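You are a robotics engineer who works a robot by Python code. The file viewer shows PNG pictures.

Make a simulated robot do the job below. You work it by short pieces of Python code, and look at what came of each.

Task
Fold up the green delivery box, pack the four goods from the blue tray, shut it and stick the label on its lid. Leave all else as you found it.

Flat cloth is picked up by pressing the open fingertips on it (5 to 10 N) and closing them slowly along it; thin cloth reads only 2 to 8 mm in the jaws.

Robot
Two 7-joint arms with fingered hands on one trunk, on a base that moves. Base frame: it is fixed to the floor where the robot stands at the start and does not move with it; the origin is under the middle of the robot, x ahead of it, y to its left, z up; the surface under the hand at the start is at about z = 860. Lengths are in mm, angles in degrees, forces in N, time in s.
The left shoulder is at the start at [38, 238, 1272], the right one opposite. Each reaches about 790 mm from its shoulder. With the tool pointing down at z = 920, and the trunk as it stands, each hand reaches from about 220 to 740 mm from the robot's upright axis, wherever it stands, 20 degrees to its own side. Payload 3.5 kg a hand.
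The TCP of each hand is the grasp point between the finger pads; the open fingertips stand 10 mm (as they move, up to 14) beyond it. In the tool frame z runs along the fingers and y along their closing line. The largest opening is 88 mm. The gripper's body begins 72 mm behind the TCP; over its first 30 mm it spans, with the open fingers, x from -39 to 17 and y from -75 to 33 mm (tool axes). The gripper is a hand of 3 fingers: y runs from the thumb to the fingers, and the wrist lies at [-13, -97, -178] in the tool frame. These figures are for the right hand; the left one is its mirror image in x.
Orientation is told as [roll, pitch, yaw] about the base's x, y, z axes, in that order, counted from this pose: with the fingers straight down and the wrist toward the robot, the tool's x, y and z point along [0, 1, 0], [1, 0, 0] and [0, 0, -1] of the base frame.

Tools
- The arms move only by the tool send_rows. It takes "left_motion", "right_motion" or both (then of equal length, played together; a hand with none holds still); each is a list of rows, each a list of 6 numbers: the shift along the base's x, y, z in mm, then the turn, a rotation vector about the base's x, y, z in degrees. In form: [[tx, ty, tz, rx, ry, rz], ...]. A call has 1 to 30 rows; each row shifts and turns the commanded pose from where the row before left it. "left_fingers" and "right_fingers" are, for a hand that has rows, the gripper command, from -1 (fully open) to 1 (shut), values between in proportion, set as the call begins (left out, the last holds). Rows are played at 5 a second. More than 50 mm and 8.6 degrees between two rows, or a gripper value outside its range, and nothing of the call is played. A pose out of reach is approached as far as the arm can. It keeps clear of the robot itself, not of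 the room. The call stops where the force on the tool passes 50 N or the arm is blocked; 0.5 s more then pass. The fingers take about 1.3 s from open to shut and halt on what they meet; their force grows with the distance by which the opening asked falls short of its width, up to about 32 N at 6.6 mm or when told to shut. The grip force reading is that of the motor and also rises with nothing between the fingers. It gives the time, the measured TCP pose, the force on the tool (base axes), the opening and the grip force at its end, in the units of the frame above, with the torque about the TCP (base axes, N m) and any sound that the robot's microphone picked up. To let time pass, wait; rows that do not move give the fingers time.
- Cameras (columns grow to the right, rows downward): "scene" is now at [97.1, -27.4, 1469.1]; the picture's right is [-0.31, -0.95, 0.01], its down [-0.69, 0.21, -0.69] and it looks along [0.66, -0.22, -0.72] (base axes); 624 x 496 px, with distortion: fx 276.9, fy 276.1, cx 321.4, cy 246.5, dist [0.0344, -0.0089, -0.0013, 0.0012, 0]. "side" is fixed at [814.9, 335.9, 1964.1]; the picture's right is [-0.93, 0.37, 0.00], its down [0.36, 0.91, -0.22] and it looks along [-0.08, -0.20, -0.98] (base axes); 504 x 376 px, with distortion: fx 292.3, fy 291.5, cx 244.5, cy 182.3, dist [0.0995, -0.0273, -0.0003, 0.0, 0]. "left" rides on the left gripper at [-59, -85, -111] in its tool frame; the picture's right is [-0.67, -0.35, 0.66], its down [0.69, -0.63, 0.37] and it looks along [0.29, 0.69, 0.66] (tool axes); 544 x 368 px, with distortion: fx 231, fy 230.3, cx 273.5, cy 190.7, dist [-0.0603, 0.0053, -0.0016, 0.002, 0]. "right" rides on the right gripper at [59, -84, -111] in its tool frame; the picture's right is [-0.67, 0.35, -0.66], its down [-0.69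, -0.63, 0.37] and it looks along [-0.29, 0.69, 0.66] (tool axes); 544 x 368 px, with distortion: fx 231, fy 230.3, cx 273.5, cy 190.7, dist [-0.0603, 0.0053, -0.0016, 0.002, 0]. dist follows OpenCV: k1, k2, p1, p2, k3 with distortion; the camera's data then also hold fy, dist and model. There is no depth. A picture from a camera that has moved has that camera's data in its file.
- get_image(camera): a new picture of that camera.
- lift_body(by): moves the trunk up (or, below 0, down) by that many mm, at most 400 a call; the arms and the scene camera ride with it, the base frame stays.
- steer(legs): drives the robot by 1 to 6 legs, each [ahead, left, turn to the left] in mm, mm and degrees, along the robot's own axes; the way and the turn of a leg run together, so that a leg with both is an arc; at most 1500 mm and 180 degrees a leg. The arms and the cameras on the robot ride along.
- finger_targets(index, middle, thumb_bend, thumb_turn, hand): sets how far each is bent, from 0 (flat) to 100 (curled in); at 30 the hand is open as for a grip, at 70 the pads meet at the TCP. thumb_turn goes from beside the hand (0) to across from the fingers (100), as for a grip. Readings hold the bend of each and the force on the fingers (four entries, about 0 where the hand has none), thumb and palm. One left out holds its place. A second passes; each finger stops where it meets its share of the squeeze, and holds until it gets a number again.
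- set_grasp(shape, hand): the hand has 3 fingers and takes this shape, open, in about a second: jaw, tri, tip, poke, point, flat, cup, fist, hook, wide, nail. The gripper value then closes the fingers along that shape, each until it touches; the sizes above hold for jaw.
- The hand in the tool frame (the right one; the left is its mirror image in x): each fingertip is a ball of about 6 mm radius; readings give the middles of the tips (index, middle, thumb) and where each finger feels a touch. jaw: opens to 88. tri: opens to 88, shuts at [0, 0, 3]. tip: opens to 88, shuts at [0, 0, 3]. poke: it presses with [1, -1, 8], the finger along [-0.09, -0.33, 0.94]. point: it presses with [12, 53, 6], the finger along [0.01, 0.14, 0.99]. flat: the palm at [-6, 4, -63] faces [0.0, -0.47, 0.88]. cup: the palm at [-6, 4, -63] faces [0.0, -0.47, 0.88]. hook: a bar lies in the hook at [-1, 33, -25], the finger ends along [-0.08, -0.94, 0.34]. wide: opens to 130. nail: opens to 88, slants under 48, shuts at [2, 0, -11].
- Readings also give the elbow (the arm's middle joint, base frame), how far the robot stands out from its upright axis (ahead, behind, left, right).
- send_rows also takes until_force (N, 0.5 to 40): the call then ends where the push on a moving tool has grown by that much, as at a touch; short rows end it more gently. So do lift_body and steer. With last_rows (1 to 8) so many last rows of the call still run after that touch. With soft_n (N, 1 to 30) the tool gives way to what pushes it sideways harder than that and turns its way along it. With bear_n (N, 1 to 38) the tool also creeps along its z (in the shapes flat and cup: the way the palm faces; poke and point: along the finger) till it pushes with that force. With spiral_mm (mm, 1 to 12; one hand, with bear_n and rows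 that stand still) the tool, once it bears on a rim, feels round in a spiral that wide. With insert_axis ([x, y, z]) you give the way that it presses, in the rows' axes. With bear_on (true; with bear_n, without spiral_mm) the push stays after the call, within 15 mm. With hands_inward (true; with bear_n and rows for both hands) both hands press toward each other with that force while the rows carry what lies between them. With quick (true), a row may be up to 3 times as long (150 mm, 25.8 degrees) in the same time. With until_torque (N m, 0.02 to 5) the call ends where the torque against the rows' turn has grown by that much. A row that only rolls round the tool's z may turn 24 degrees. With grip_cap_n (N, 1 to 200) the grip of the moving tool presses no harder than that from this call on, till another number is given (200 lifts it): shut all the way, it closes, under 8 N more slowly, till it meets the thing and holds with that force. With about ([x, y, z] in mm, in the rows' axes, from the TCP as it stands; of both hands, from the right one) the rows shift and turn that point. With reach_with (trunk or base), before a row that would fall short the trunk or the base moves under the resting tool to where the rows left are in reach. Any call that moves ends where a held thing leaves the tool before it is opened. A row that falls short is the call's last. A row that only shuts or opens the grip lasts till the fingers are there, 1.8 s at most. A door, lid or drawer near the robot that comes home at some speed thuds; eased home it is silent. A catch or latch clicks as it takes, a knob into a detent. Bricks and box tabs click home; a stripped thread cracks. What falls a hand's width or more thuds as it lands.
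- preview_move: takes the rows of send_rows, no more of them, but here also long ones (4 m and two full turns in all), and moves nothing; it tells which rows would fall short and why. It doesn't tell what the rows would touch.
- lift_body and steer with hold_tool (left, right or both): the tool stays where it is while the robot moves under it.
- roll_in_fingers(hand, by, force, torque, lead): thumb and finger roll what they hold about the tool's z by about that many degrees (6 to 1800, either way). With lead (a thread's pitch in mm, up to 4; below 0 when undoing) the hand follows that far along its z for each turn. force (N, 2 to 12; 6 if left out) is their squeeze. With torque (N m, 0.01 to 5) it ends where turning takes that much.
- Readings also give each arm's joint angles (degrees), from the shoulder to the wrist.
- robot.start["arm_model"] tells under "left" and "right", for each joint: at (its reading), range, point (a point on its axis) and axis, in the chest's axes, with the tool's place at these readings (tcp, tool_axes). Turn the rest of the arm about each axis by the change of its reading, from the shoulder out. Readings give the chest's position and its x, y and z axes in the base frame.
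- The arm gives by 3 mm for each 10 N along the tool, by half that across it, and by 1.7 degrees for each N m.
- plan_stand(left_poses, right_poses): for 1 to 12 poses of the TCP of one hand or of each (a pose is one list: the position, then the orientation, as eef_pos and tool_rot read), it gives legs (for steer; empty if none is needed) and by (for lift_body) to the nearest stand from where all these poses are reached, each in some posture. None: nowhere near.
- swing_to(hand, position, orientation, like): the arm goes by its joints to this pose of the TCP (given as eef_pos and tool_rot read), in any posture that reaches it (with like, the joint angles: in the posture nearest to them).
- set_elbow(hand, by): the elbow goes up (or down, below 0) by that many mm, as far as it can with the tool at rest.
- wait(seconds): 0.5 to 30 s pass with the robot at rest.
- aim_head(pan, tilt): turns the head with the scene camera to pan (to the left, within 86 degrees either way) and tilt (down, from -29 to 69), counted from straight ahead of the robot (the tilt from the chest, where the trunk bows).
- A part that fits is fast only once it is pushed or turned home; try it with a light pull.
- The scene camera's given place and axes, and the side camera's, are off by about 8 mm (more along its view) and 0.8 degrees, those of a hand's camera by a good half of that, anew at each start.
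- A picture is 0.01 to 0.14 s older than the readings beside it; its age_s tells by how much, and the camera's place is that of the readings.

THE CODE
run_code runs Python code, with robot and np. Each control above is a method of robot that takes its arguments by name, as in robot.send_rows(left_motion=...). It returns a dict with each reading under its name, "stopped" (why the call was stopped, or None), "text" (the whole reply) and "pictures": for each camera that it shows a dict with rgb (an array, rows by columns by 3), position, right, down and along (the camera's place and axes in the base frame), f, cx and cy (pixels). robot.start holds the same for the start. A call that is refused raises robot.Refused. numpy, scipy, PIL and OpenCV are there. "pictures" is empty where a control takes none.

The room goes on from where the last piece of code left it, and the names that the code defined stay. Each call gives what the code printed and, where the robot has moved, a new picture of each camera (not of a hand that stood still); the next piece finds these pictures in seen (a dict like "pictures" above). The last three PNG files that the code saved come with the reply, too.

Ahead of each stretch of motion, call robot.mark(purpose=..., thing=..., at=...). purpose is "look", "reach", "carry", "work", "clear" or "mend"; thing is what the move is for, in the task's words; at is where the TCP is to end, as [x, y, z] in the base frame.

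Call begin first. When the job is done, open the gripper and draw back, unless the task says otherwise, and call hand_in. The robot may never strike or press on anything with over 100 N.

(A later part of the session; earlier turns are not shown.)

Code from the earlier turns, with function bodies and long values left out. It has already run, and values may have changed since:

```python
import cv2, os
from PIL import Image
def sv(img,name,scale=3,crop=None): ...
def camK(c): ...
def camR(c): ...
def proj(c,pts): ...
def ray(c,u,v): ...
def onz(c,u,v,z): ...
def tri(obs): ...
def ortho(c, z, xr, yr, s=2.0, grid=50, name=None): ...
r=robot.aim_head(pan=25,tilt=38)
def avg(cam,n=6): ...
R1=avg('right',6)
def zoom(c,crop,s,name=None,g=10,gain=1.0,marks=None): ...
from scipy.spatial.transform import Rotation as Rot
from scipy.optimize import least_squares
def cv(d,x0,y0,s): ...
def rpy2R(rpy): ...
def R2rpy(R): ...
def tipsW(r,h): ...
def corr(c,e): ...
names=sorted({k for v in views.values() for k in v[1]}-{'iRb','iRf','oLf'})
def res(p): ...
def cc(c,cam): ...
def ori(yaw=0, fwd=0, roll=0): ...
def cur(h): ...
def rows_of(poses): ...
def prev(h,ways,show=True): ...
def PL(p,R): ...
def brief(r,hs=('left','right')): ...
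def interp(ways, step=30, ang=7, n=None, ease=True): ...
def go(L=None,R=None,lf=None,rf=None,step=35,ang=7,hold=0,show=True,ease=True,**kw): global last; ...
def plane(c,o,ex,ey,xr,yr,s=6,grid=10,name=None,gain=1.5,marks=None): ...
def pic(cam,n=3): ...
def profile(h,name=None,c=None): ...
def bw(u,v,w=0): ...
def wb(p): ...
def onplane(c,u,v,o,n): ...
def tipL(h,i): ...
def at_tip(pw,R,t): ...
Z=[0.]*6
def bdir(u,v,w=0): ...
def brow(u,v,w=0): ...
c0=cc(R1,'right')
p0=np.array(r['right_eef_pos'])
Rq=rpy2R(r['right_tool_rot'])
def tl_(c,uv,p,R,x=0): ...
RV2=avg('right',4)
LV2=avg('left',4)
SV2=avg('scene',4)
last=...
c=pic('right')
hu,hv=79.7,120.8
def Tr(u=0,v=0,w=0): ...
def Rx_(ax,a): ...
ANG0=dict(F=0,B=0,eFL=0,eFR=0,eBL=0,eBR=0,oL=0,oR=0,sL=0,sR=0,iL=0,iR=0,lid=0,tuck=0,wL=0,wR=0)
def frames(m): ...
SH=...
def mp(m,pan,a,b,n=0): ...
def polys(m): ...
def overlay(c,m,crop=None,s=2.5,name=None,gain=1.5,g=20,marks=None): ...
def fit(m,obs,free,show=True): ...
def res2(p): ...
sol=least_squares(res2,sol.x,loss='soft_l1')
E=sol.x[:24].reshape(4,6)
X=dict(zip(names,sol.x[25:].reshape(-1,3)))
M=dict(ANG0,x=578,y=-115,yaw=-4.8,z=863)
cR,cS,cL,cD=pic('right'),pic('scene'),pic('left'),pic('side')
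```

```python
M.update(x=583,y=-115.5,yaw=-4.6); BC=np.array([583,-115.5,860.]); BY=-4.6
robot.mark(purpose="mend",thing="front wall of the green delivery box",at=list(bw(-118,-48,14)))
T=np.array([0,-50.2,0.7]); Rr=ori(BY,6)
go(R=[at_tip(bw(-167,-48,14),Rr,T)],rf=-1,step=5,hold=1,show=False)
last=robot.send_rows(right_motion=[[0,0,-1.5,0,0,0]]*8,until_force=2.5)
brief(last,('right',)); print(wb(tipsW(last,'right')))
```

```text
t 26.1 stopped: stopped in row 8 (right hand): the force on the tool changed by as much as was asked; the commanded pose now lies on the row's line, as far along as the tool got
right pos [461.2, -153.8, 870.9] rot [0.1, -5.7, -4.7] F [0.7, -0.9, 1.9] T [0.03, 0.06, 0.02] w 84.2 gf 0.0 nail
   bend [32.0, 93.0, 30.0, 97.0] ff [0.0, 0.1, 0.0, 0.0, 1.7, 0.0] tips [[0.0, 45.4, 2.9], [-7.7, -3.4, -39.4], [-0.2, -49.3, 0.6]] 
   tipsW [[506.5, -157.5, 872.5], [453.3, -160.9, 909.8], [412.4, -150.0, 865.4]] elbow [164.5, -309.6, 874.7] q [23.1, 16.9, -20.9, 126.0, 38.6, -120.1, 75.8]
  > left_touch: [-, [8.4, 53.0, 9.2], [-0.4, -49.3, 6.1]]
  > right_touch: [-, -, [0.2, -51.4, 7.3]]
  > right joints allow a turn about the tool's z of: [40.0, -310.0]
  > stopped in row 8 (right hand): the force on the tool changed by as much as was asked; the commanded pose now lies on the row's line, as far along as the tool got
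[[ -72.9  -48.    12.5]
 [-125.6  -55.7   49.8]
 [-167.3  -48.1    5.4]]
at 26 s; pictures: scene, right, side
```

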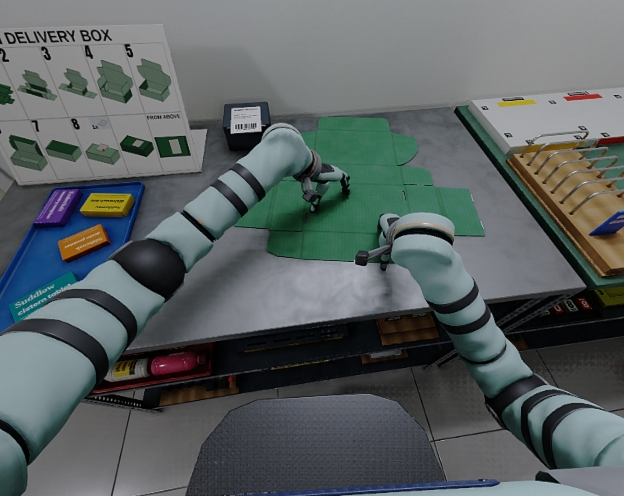

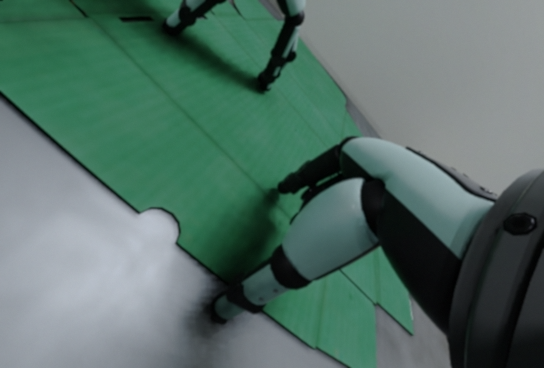

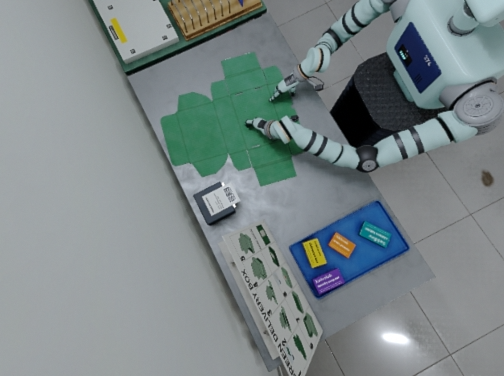

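```python
robot.mark(purpose="work",thing="fold up the front wall of the green delivery box",at=list(cur('right')[0]+bdir(11,0,0)))
last=robot.send_rows(right_motion=[brow(1.5,0)]*8+[Z]*2,bear_n=1.2)
brief(last,('right',)); print(wb(tipsW(last,'right')))
c=pic('right'); zoom(c,(150,200,330,360),7,'a.png',20,1.8,marks=proj(c,tipsW(last,'right')))
```

```text
t 28.6 stopped: None
right pos [473.9, -153.0, 873.3] rot [0.1, -5.5, -4.6] F [-1.8, -0.4, 3.8] T [0.0, 0.18, 0.04] w 75.7 gf 0.1 nail
   bend [32.0, 93.0, 38.0, 98.0] ff [0.0, 0.0, 0.0, 0.1, 3.9, 0.1] tips [[-0.4, 47.3, 2.8], [-7.7, -3.4, -39.4], [-0.1, -47.4, 0.9]] 
   tipsW [[521.1, -157.2, 875.0], [466.1, -160.2, 912.2], [426.9, -149.3, 867.9]] elbow [175.5, -303.6, 876.7] q [24.9, 16.9, -20.1, 123.7, 39.1, -119.3, 75.0]
  > left_mean force: [2.7, 0.14, 11.88]
  > left_touch: [-, [7.9, 53.4, 9.2], [-1.9, -51.7, 6.5]]
  > right_mean force: [-3.1, -0.35, 3.75]
  > right_touch: [-, -, [0.0, -48.0, 5.9]]
  > right joints allow a turn about the tool's z of: [50.0, -310.0]
[[ -58.4  -46.5   15. ]
 [-112.9  -53.9   52.2]
 [-152.8  -46.2    7.9]]
at 30 s; pictures: scene, right, left, side, a.png
```

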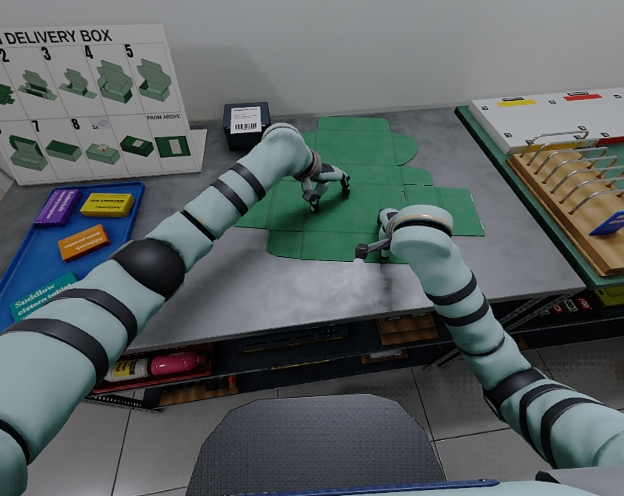

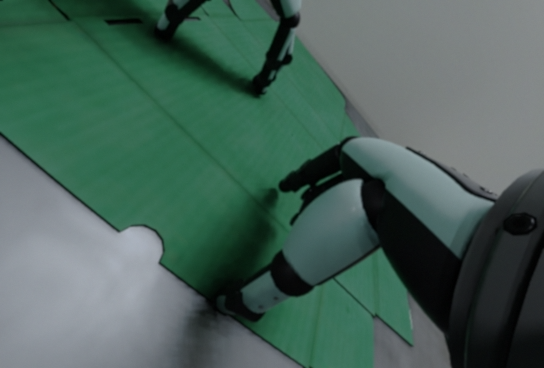

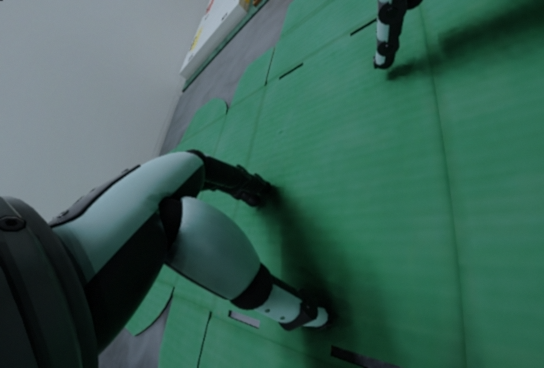

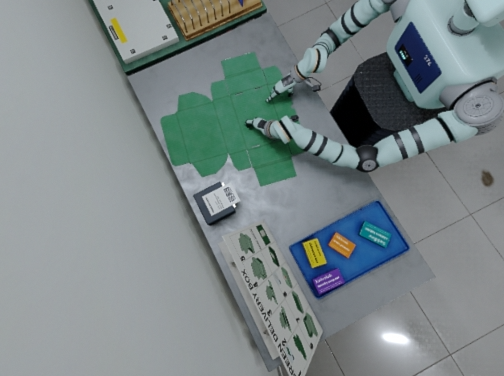

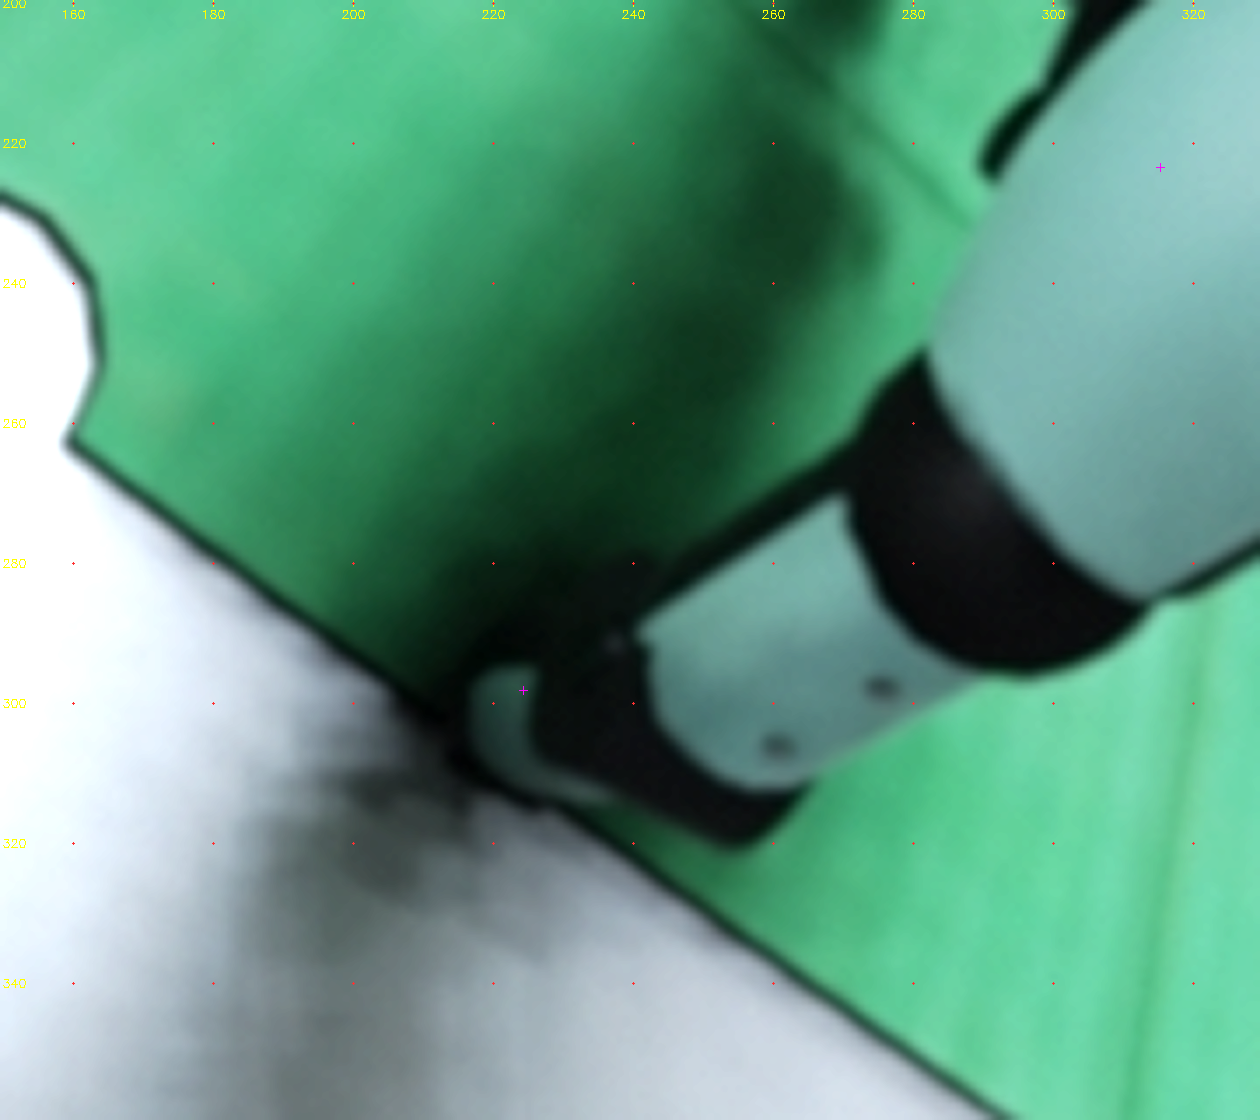

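```python
cS=pic('scene'); cD=pic('side')
ortho(cS,860,(250,450),(-350,250),2.5,name='a.png')
TN=np.array([0.6,-24.8,-11.9])
for yw,pt in [(0,10),(15,10),(0,20),(20,20)]:
    Rr=ori(yw,pt); print(yw,pt)
    prev('right',[at_tip([268,-85,885],Rr,TN),at_tip([268,-85,848],Rr,TN),at_tip([300,-85,848],Rr,TN),at_tip([320,-85,905],Rr,TN),at_tip([390,-85,915],Rr,TN)])
pl,Rl=cur('left'); prev('left',[(pl+[-140,85,0],Rl)])
```

```text
0 10
right hand would fall short: row 1, 2 (row 1: joint 4 at its end (1 is at the shoulder); short by 47.0 mm and 2.0 degrees; another posture of the arm reaches the last pose; with reach_with the robot looks for a place from which the rows are in reach)
right fingertips at the last pose, as now bent (base frame): [[464.0, -87.0, 913.0], [407.0, -95.0, 944.0], [371.0, -87.0, 897.0]]
15 10
right hand would fall short: row 1, 2, 4 (row 1: joint 4 at its end (1 is at the shoulder); short by 62.0 mm and 6.0 degrees; another posture of the arm reaches the last pose; with reach_with the robot looks for a place from which the rows are in reach)
right fingertips at the last pose, as now bent (base frame): [[462.0, -68.0, 913.0], [408.0, -90.0, 944.0], [372.0, -92.0, 897.0]]
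0 20
right hand would fall short: row 1, 2, 4 (row 1: joint 4 at its end (1 is at the shoulder); short by 57.0 mm and 5.0 degrees; another posture of the arm reaches the last pose; with reach_with the robot looks for a place from which the rows are in reach)
right fingertips at the last pose, as now bent (base frame): [[463.0, -87.0, 926.0], [401.0, -95.0, 946.0], [374.0, -87.0, 894.0]]
20 20
right hand would fall short: row 1, 2, 4, 5 (row 1: joint 4 at its end (1 is at the shoulder); short by 81.0 mm and 11.0 degrees; another posture of the arm reaches the last pose; with reach_with the robot looks for a place from which the rows are in reach)
right fingertips at the last pose, as now bent (base frame): [[459.0, -62.0, 926.0], [404.0, -91.0, 946.0], [375.0, -92.0, 894.0]]
every row is in reach
left fingertips at the last pose, as now bent (base frame): [[481.0, -11.0, 864.0], [493.0, -5.0, 862.0], [432.0, 71.0, 864.0]]
at 36 s; pictures: scene, side, a.png
```

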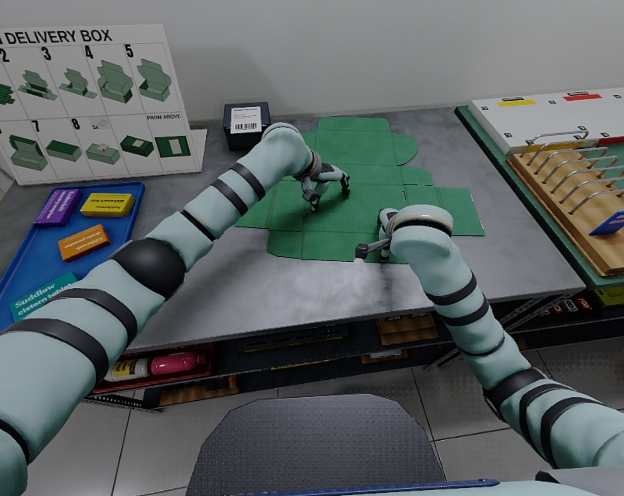

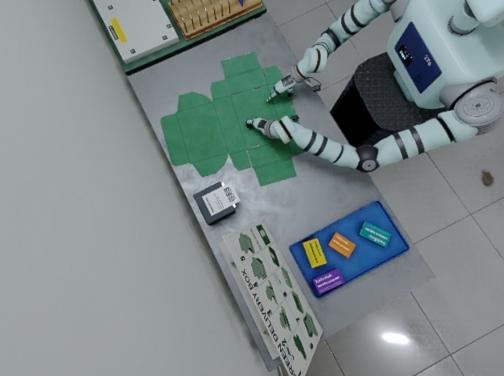

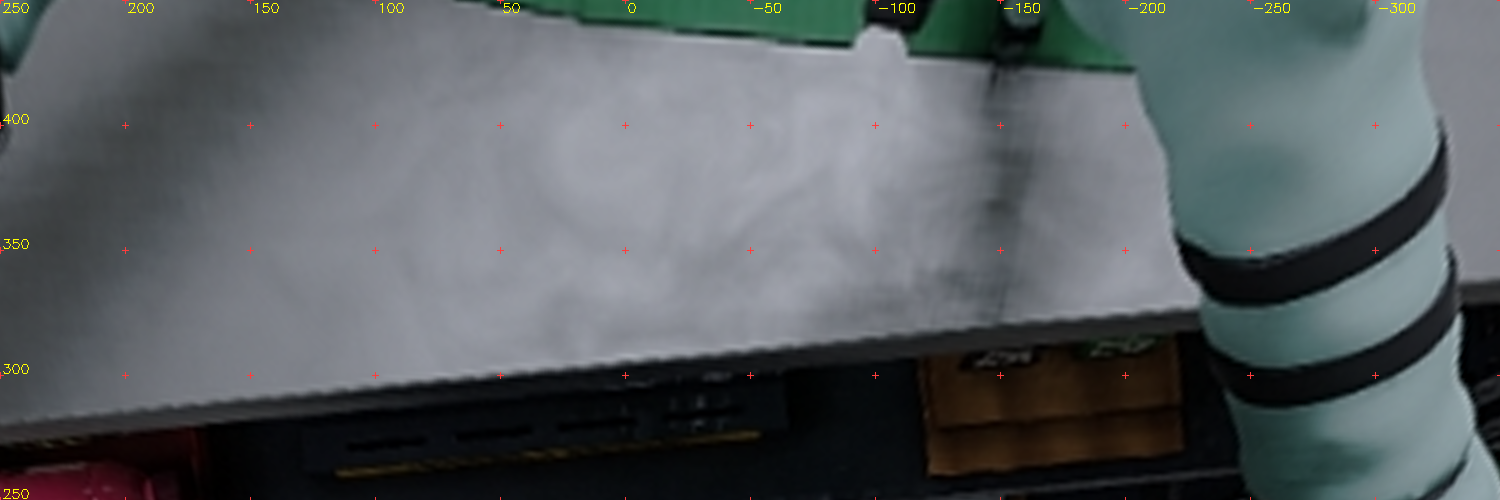

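```python
robot.mark(purpose="clear",thing="front wall of the green delivery box",at=[420,-135,888])
go(R=[at_tip([420,-146,884],ori(BY,8),TN),at_tip([392,-132,892],ori(BY,8),TN)],rf=0.15,step=12,show=False)
pl,Rl=cur('left')
robot.mark(purpose="work",thing="slide the green delivery box to the table's edge",at=list(pl+[-137,85,0]))
Rl2=Rot.from_rotvec(Rl[:,0]*0).as_matrix()@Rl
go(L=[(pl+[-68,28,0],Rl),(pl+[-137,85,0],Rl)],step=12,bear_n=10,bear_on=True,show=False)
brief(last)
M.update(x=446,y=-30.5)
cS=pic('scene'); overlay(cS,M,(140,130,500,350),4.2,'a.png')
```

```text
t 42.3 stopped: None
left pos [462.1, 32.1, 869.3] rot [0.1, -1.4, -56.3] F [1.2, -1.0, 6.8] T [-0.32, -0.26, 0.02] w 80.0 gf 0.0 jaw
   bend [30.0, 28.0, 38.0, 97.0] ff [0.0, 6.9, 0.1, 0.1, 0.0, 0.1] tips [[-4.5, 49.1, 1.8], [9.8, 53.0, 1.7], [-0.9, -45.9, 2.0]] 
   tipsW [[485.6, -11.3, 868.7], [499.7, -6.6, 868.9], [435.9, 69.7, 866.2]] elbow [262.6, 351.7, 954.5] q [44.6, 31.3, -37.9, 110.5, 73.8, -88.5, 30.9]
right pos [419.0, -136.5, 881.6] rot [-0.2, -8.5, -4.6] F [0.4, 0.0, 0.1] T [0.0, -0.03, 0.01] w 38.2 gf 0.2 nail
   bend [62.0, 93.0, 40.0, 100.0] ff [0.0, 0.0, 0.1, 0.1, 0.0, 0.0] tips [[1.0, 23.8, -11.9], [-8.3, -3.4, -38.7], [1.4, -25.3, -12.3]] 
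   tipsW [[440.8, -137.2, 896.9], [409.3, -143.9, 919.4], [392.4, -132.9, 890.0]] elbow [131.2, -290.4, 861.0] q [17.7, 13.3, -26.0, 135.0, 32.3, -125.1, 77.7]
  > left_touch: [-, [8.1, 56.4, 8.5], -]
  > left joints allow a turn about the tool's z of: [260.0, -90.0]
at 42 s; pictures: scene, right, left, side, a.png
```

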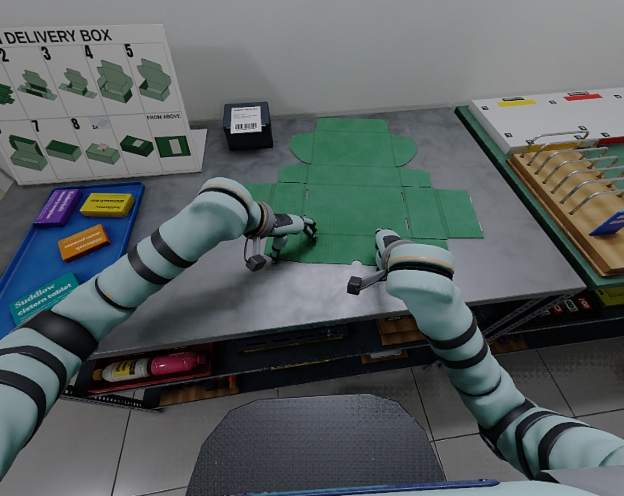

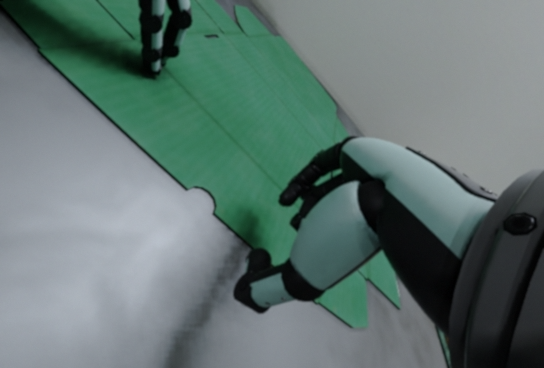

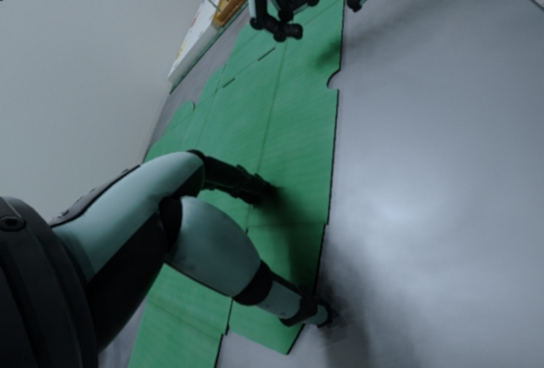

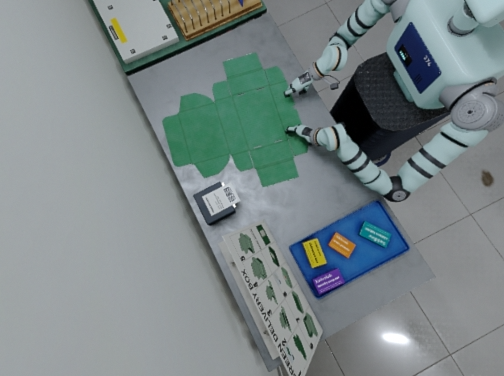

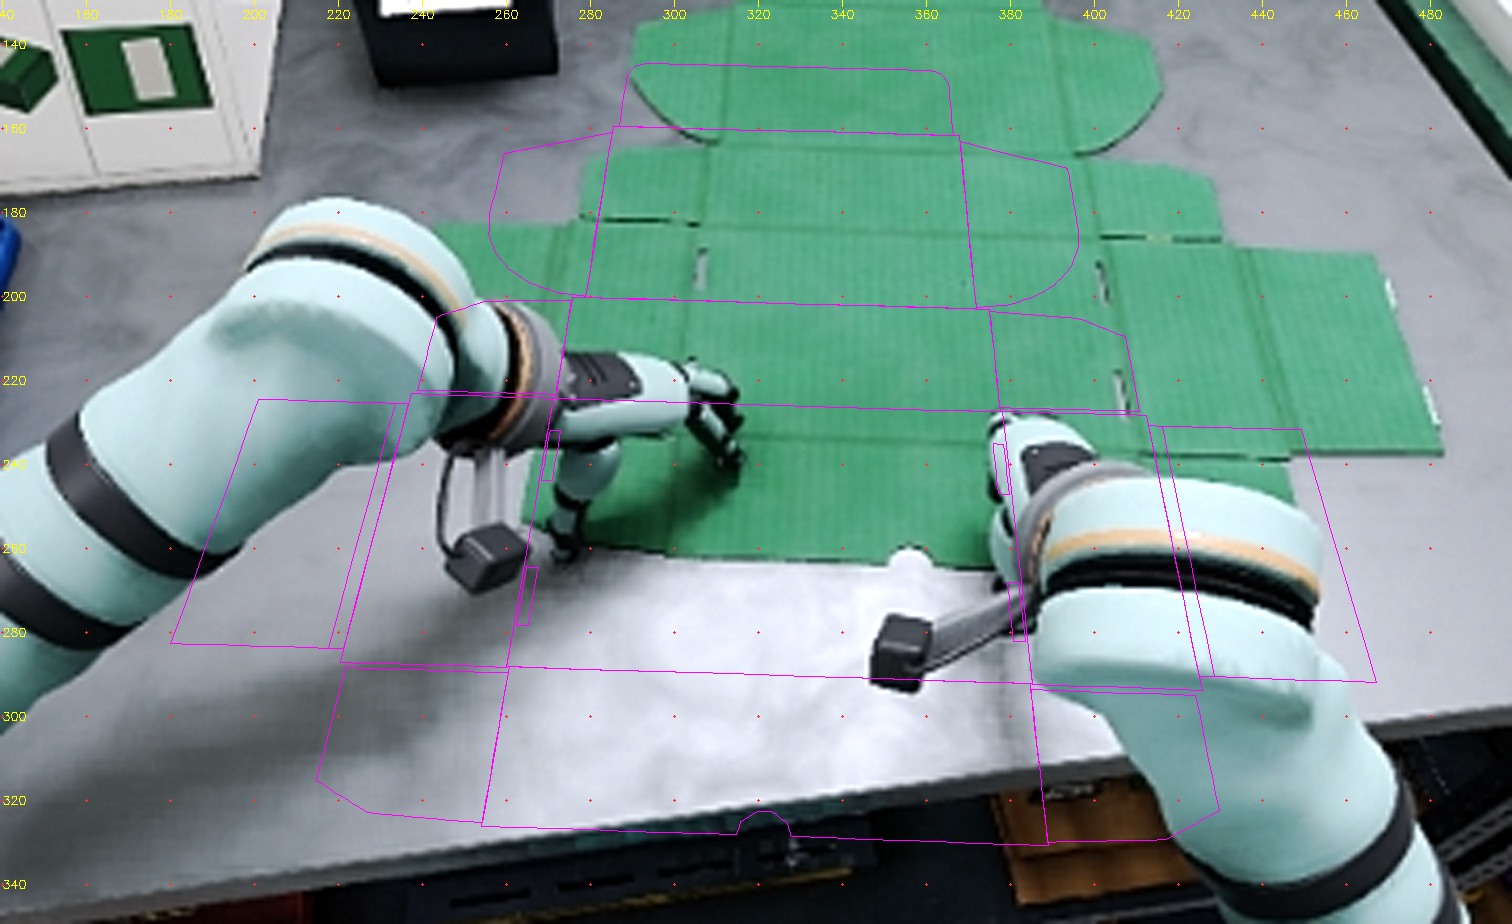

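```python
M.update(x=579,y=-114,yaw=-4.9); BC=np.array([579,-114,859.5]); BY=-4.9
robot.mark(purpose="mend",thing="hold the base of the green delivery box",at=list(bw(18,50,0)))
pl,Rl=cur('left')
go(L=[(pl+[5,-3,18],Rl),(bw(18,50,22),ori(BY-62))],step=30,show=False)
last=robot.set_grasp(shape='wide',hand='left')
brief(last,('left',)); print(wb(tipsW(last,'left')))
cS,cR,cL=pic('scene'),pic('right'),pic('left')
overlay(cR,M,None,2.8,'a.png'); overlay(cL,M,None,2.8,'b.png')
```

```text
t 45.5 stopped: None
left pos [599.8, -65.6, 879.3] rot [-0.4, 0.6, -66.8] F [-0.8, 0.4, -0.2] T [-0.01, 0.0, -0.02] w 127.7 gf 0.0 wide
   bend [14.0, 18.0, 0.0, 100.0] ff [0.1, 0.0, 0.0, 0.0, 0.0, 0.0] tips [[-5.7, 69.0, -12.2], [9.0, 68.2, -9.3], [0.1, -69.6, -10.9]] 
   tipsW [[621.9, -131.3, 890.8], [635.0, -124.8, 887.8], [572.6, -1.7, 890.9]] elbow [342.7, 199.9, 1038.8] q [71.9, 9.3, -36.8, 52.0, 83.4, -77.8, -5.6]
[[ 44.2 -13.6  31.3]
 [ 56.8  -6.   28.3]
 [-16.  111.4  31.4]]
at 46 s; pictures: scene, left, side, a.png, b.png
```

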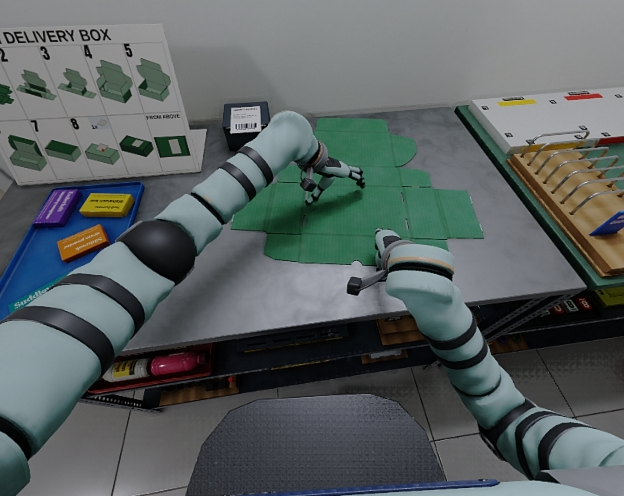

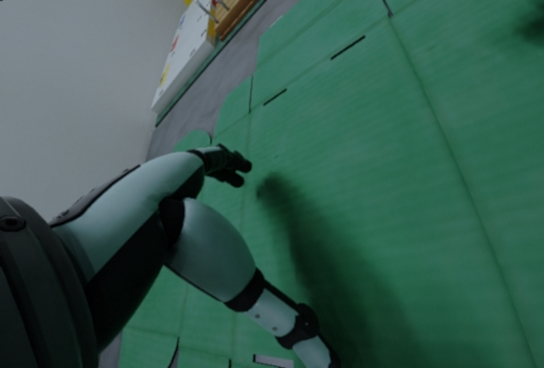

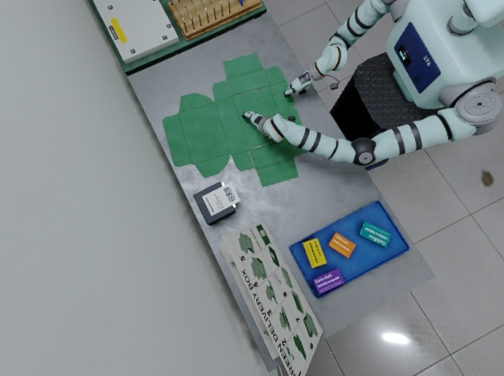

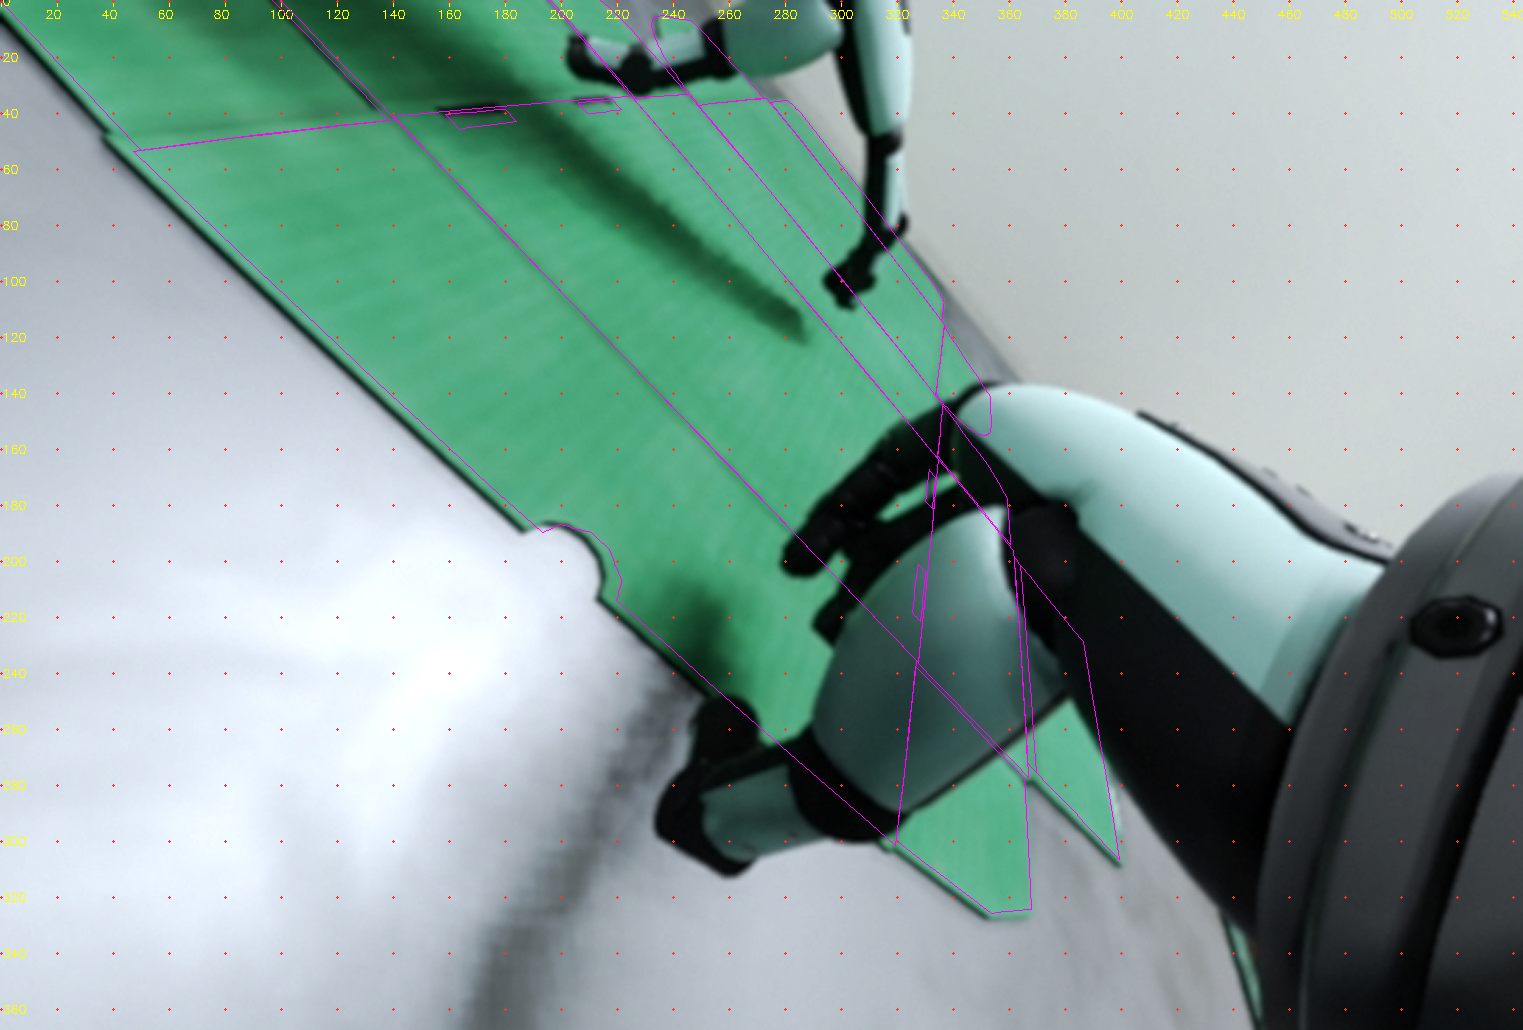

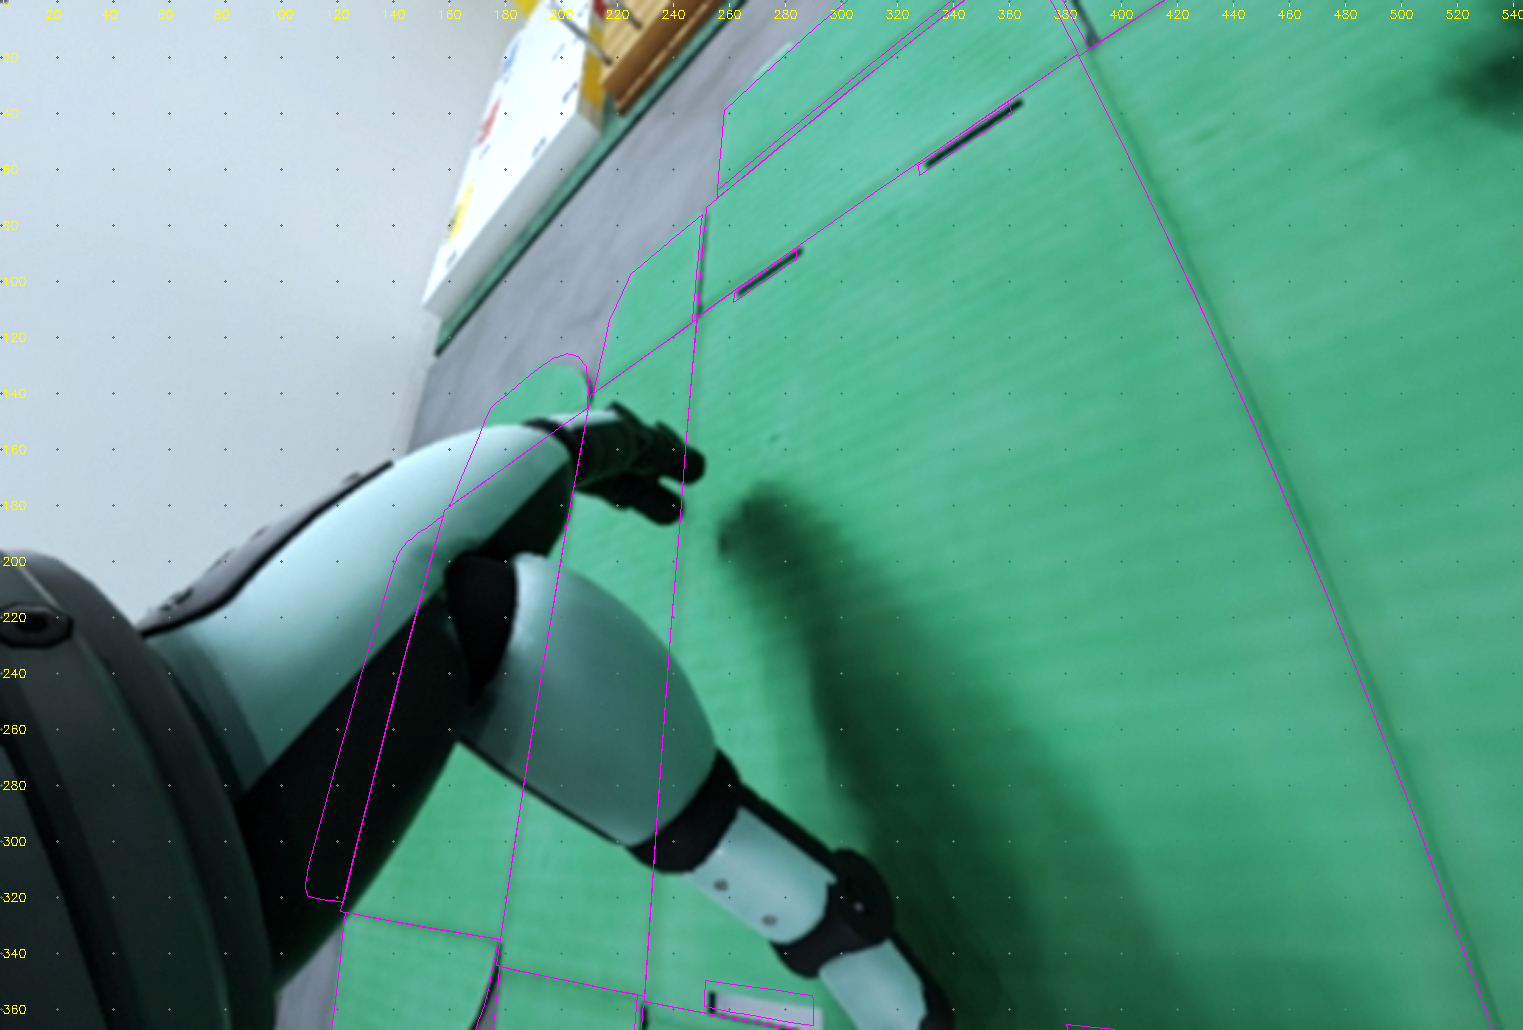

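```python
M.update(x=578,y=-112,yaw=-5.1); BC=np.array([578,-112,859.5]); BY=-5.1
last=robot.finger_targets(index=10,middle=10,hand='left')
brief(last,('left',)); print(wb(tipsW(last,'left')))
cR=pic('right'); zoom(cR,(190,0,360,130),8,'a.png',20,1.8,marks=proj(cR,tipsW(last,'left')))
```

```text
t 46.6 stopped: None
left pos [599.8, -65.6, 879.3] rot [-0.4, 0.6, -66.8] F [0.3, -0.3, -0.2] T [-0.02, -0.02, 0.01] w 128.1 gf 0.0 fingers
   bend [9.0, 10.0, 0.0, 100.0] ff [0.0, 0.1, 0.1, 0.0, 0.1, 0.0] tips [[-8.1, 71.9, -11.5], [9.0, 77.0, -5.8], [0.7, -71.5, -13.6]] 
   tipsW [[620.8, -135.0, 890.1], [638.5, -132.9, 884.2], [572.4, 0.3, 893.6]] elbow [342.7, 199.9, 1038.8] q [71.9, 9.3, -36.8, 52.0, 83.4, -77.8, -5.6]
  > left_mean force: [-0.32, -0.06, -0.24]
  > right_mean force: [-0.08, -0.36, 0.16]
[[ 44.7 -19.1  30.6]
 [ 62.1 -15.4  24.7]
 [-15.5 111.4  34.1]]
at 47 s; pictures: scene, side, a.png
```

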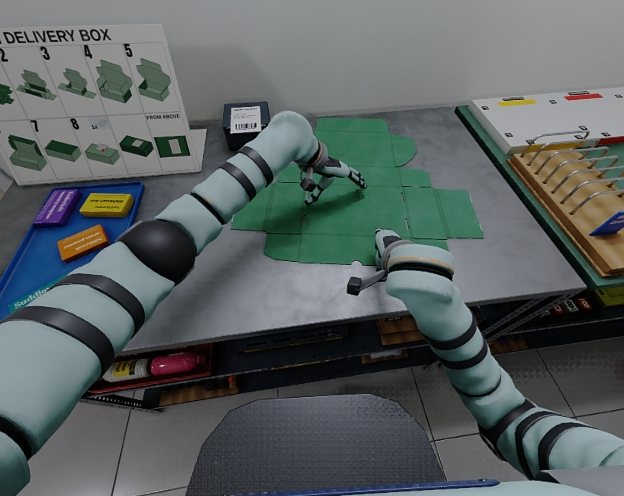

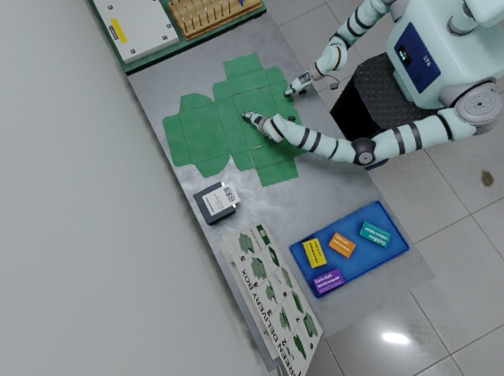

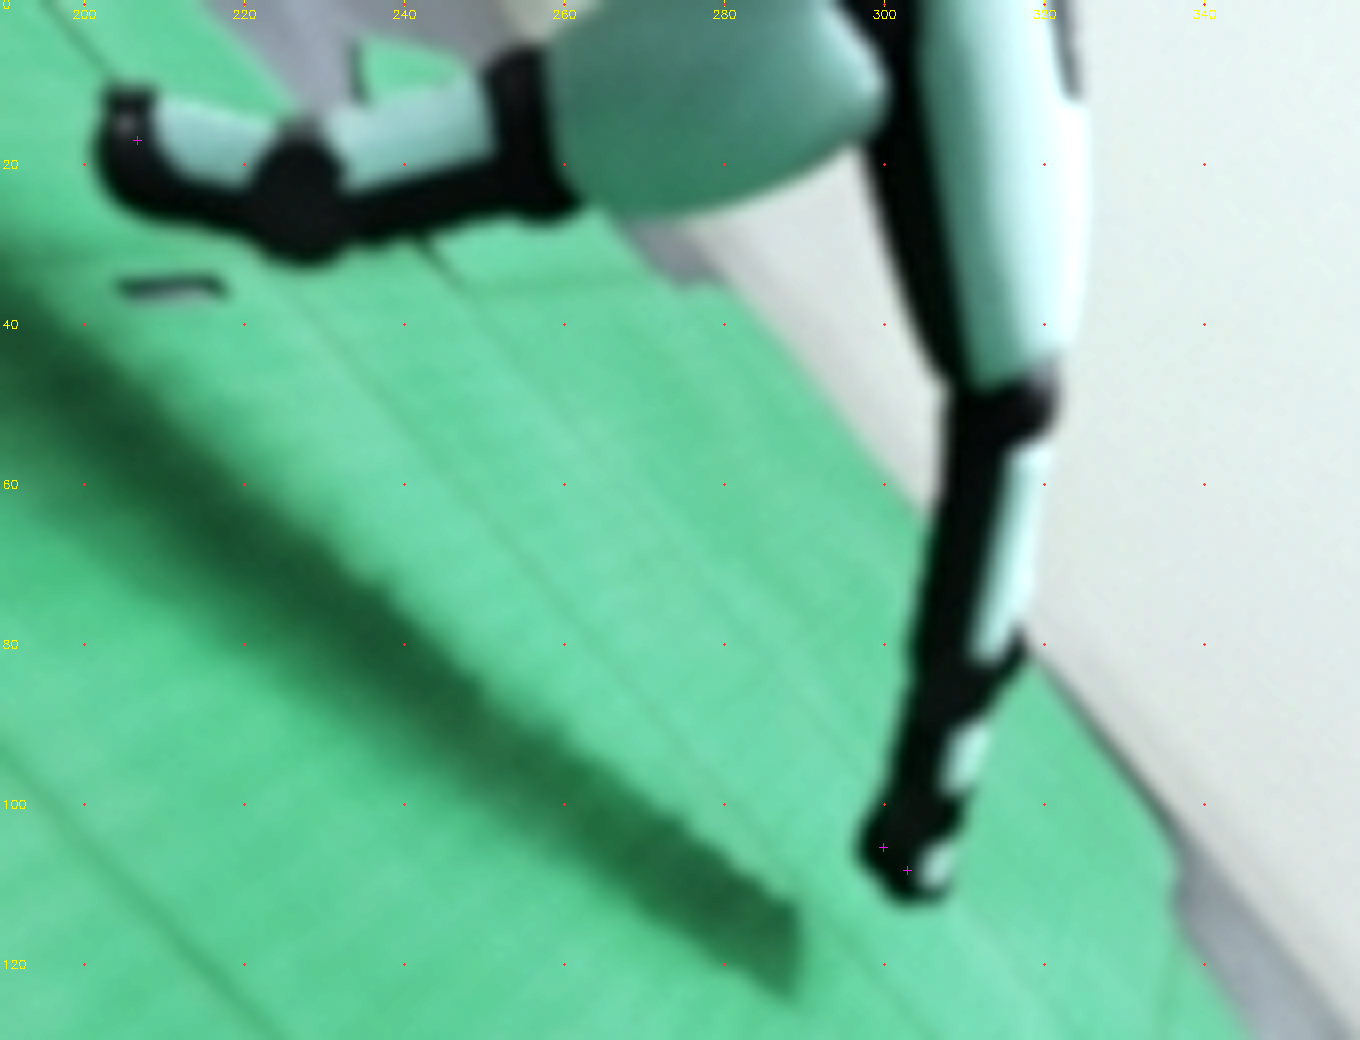

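```python
pl,Rl=cur('left')
robot.mark(purpose="reach",thing="front wall of the green delivery box",at=list(bw(-143,-32,2)))
go(L=[(bw(18,48,2.5),ori(BY-62,2.3))],R=[at_tip(bw(-167,-32,11.5),ori(BY,8),TN)],step=10,show=False)
robot.mark(purpose="work",thing="hold the base of the green delivery box",at=list(bw(18,48,-3)))
last=robot.send_rows(left_motion=[Z]*5,bear_n=14,bear_on=True)
last=robot.send_rows(right_motion=[Z]*4,bear_n=3.5)
brief(last); print(wb(tipsW(last,'right')))
```

```text
t 50.0 stopped: None
left pos [602.1, -65.3, 857.0] rot [0.7, -2.5, -67.3] F [0.9, 0.9, 14.4] T [0.14, -0.02, 0.01] w 128.6 gf 7.9 fingers
   bend [9.0, 9.0, 0.0, 100.0] ff [0.1, 6.2, 0.0, 0.1, 8.5, 0.0] tips [[-8.1, 71.9, -11.5], [9.4, 78.7, -7.0], [0.7, -71.5, -13.6]] 
   tipsW [[622.0, -134.3, 871.5], [640.9, -134.0, 867.5], [574.8, 1.4, 867.5]] elbow [337.6, 202.1, 1023.2] q [68.8, 8.7, -36.3, 51.4, 81.3, -72.0, -11.4]
right pos [435.2, -131.2, 857.9] rot [0.0, -7.9, -5.0] F [0.8, -0.5, 1.2] T [0.01, -0.01, -0.02] w 38.2 gf 0.0 nail
   bend [62.0, 93.0, 40.0, 100.0] ff [0.0, 0.0, 0.1, 0.0, 0.5, 0.1] tips [[1.0, 23.8, -11.9], [-8.3, -3.4, -38.7], [1.4, -25.3, -12.3]] 
   tipsW [[457.1, -132.1, 873.0], [425.8, -138.7, 895.8], [408.7, -127.5, 866.6]] elbow [140.7, -300.7, 868.9] q [18.7, 15.3, -27.4, 129.0, 29.7, -117.9, 77.7]
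  > left_mean force: [0.23, 1.24, 15.2]
  > left_touch: [-, [8.8, 77.6, -3.4], [0.2, -72.1, -8.6]]
  > right_mean force: [-0.14, -0.29, -0.36]
  > right_touch: [-, -, [-0.4, -27.0, -5.7]]
  > right joints allow a turn about the tool's z of: [40.0, -320.0]
[[-118.6  -30.8   13.5]
 [-149.2  -40.1   36.3]
 [-167.3  -30.5    7.1]]
at 50 s; pictures: scene, right, left, side
```

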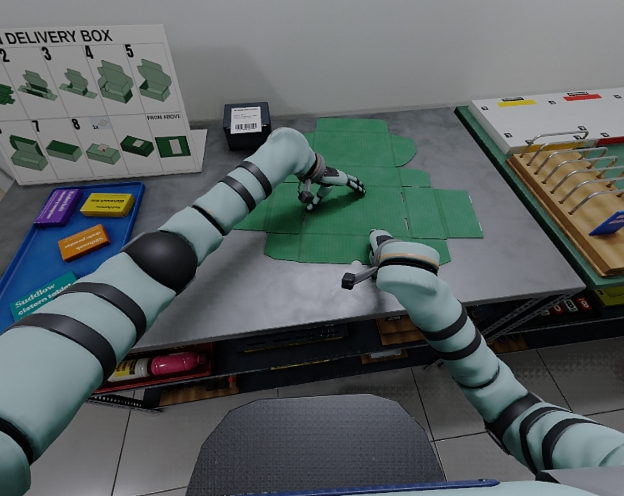

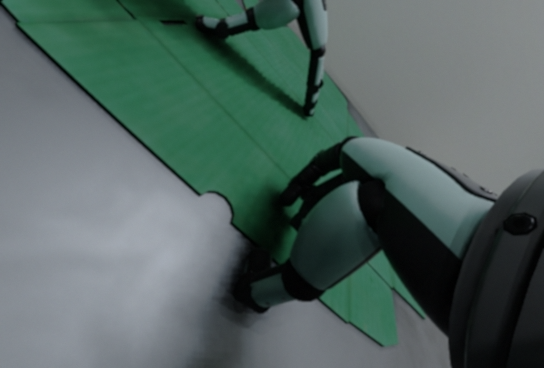

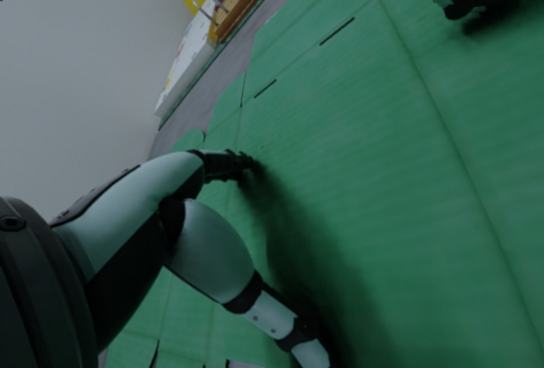

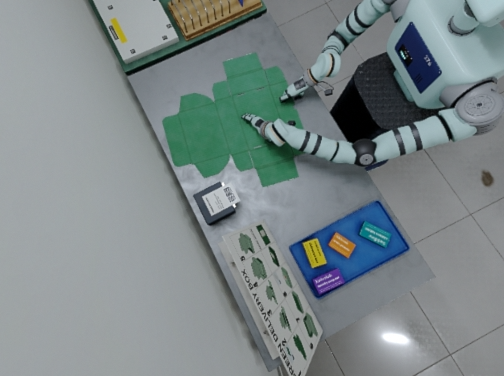

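```python
robot.mark(purpose="work",thing="fold up the front wall of the green delivery box",at=list(cur('right')[0]+bdir(18,0,0)))
last=robot.send_rows(right_motion=[Z]*2+[brow(1.6,0)]*5+[brow(1.0,0)]*10,bear_n=4.5,until_force=10)
brief(last); print(wb(tipsW(last,'right')))
c=pic('right'); overlay(c,M,(150,150,400,360),5,'a.png',1.8,marks=proj(c,tipsW(last,'right')))
```

```text
t 53.9 stopped: None
left pos [602.0, -65.2, 856.8] rot [0.7, -2.2, -67.3] F [2.8, -0.1, 13.2] T [0.2, 0.05, 0.1] w 128.5 gf 6.3 fingers
   bend [9.0, 8.0, 0.0, 100.0] ff [0.0, 5.0, 0.0, 0.0, 8.3, 0.0] tips [[-8.1, 71.9, -11.5], [11.5, 79.5, -6.9], [1.0, -71.2, -12.5]] 
   tipsW [[622.0, -134.3, 871.0], [643.1, -133.8, 866.9], [575.1, 1.2, 866.6]] elbow [337.6, 202.9, 1024.2] q [69.0, 8.6, -36.3, 50.9, 81.3, -72.0, -11.6]
right pos [451.7, -133.2, 857.5] rot [0.2, -7.8, -4.9] F [-6.3, -0.4, 2.0] T [0.01, 0.07, 0.01] w 37.4 gf 0.0 nail
   bend [62.0, 93.0, 42.0, 100.0] ff [0.1, 0.1, 0.0, 0.0, 7.7, 0.0] tips [[1.0, 23.8, -11.9], [-8.3, -3.4, -38.7], [1.0, -24.0, -11.4]] 
   tipsW [[473.7, -134.1, 872.5], [442.4, -140.9, 895.4], [426.5, -130.1, 865.5]] elbow [152.6, -297.9, 865.3] q [20.9, 15.6, -26.2, 125.9, 30.4, -116.0, 76.6]
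  > left_touch: [-, [10.0, 78.1, -2.6], [0.5, -70.1, -9.6]]
  > right_touch: [-, -, [-1.5, -20.0, -5.9]]
  > right joints allow a turn about the tool's z of: [40.0, -320.0]
[[-102.   -31.3   13. ]
 [-132.5  -40.8   35.9]
 [-149.2  -31.5    6. ]]
at 54 s; pictures: scene, right, side, a.png
```

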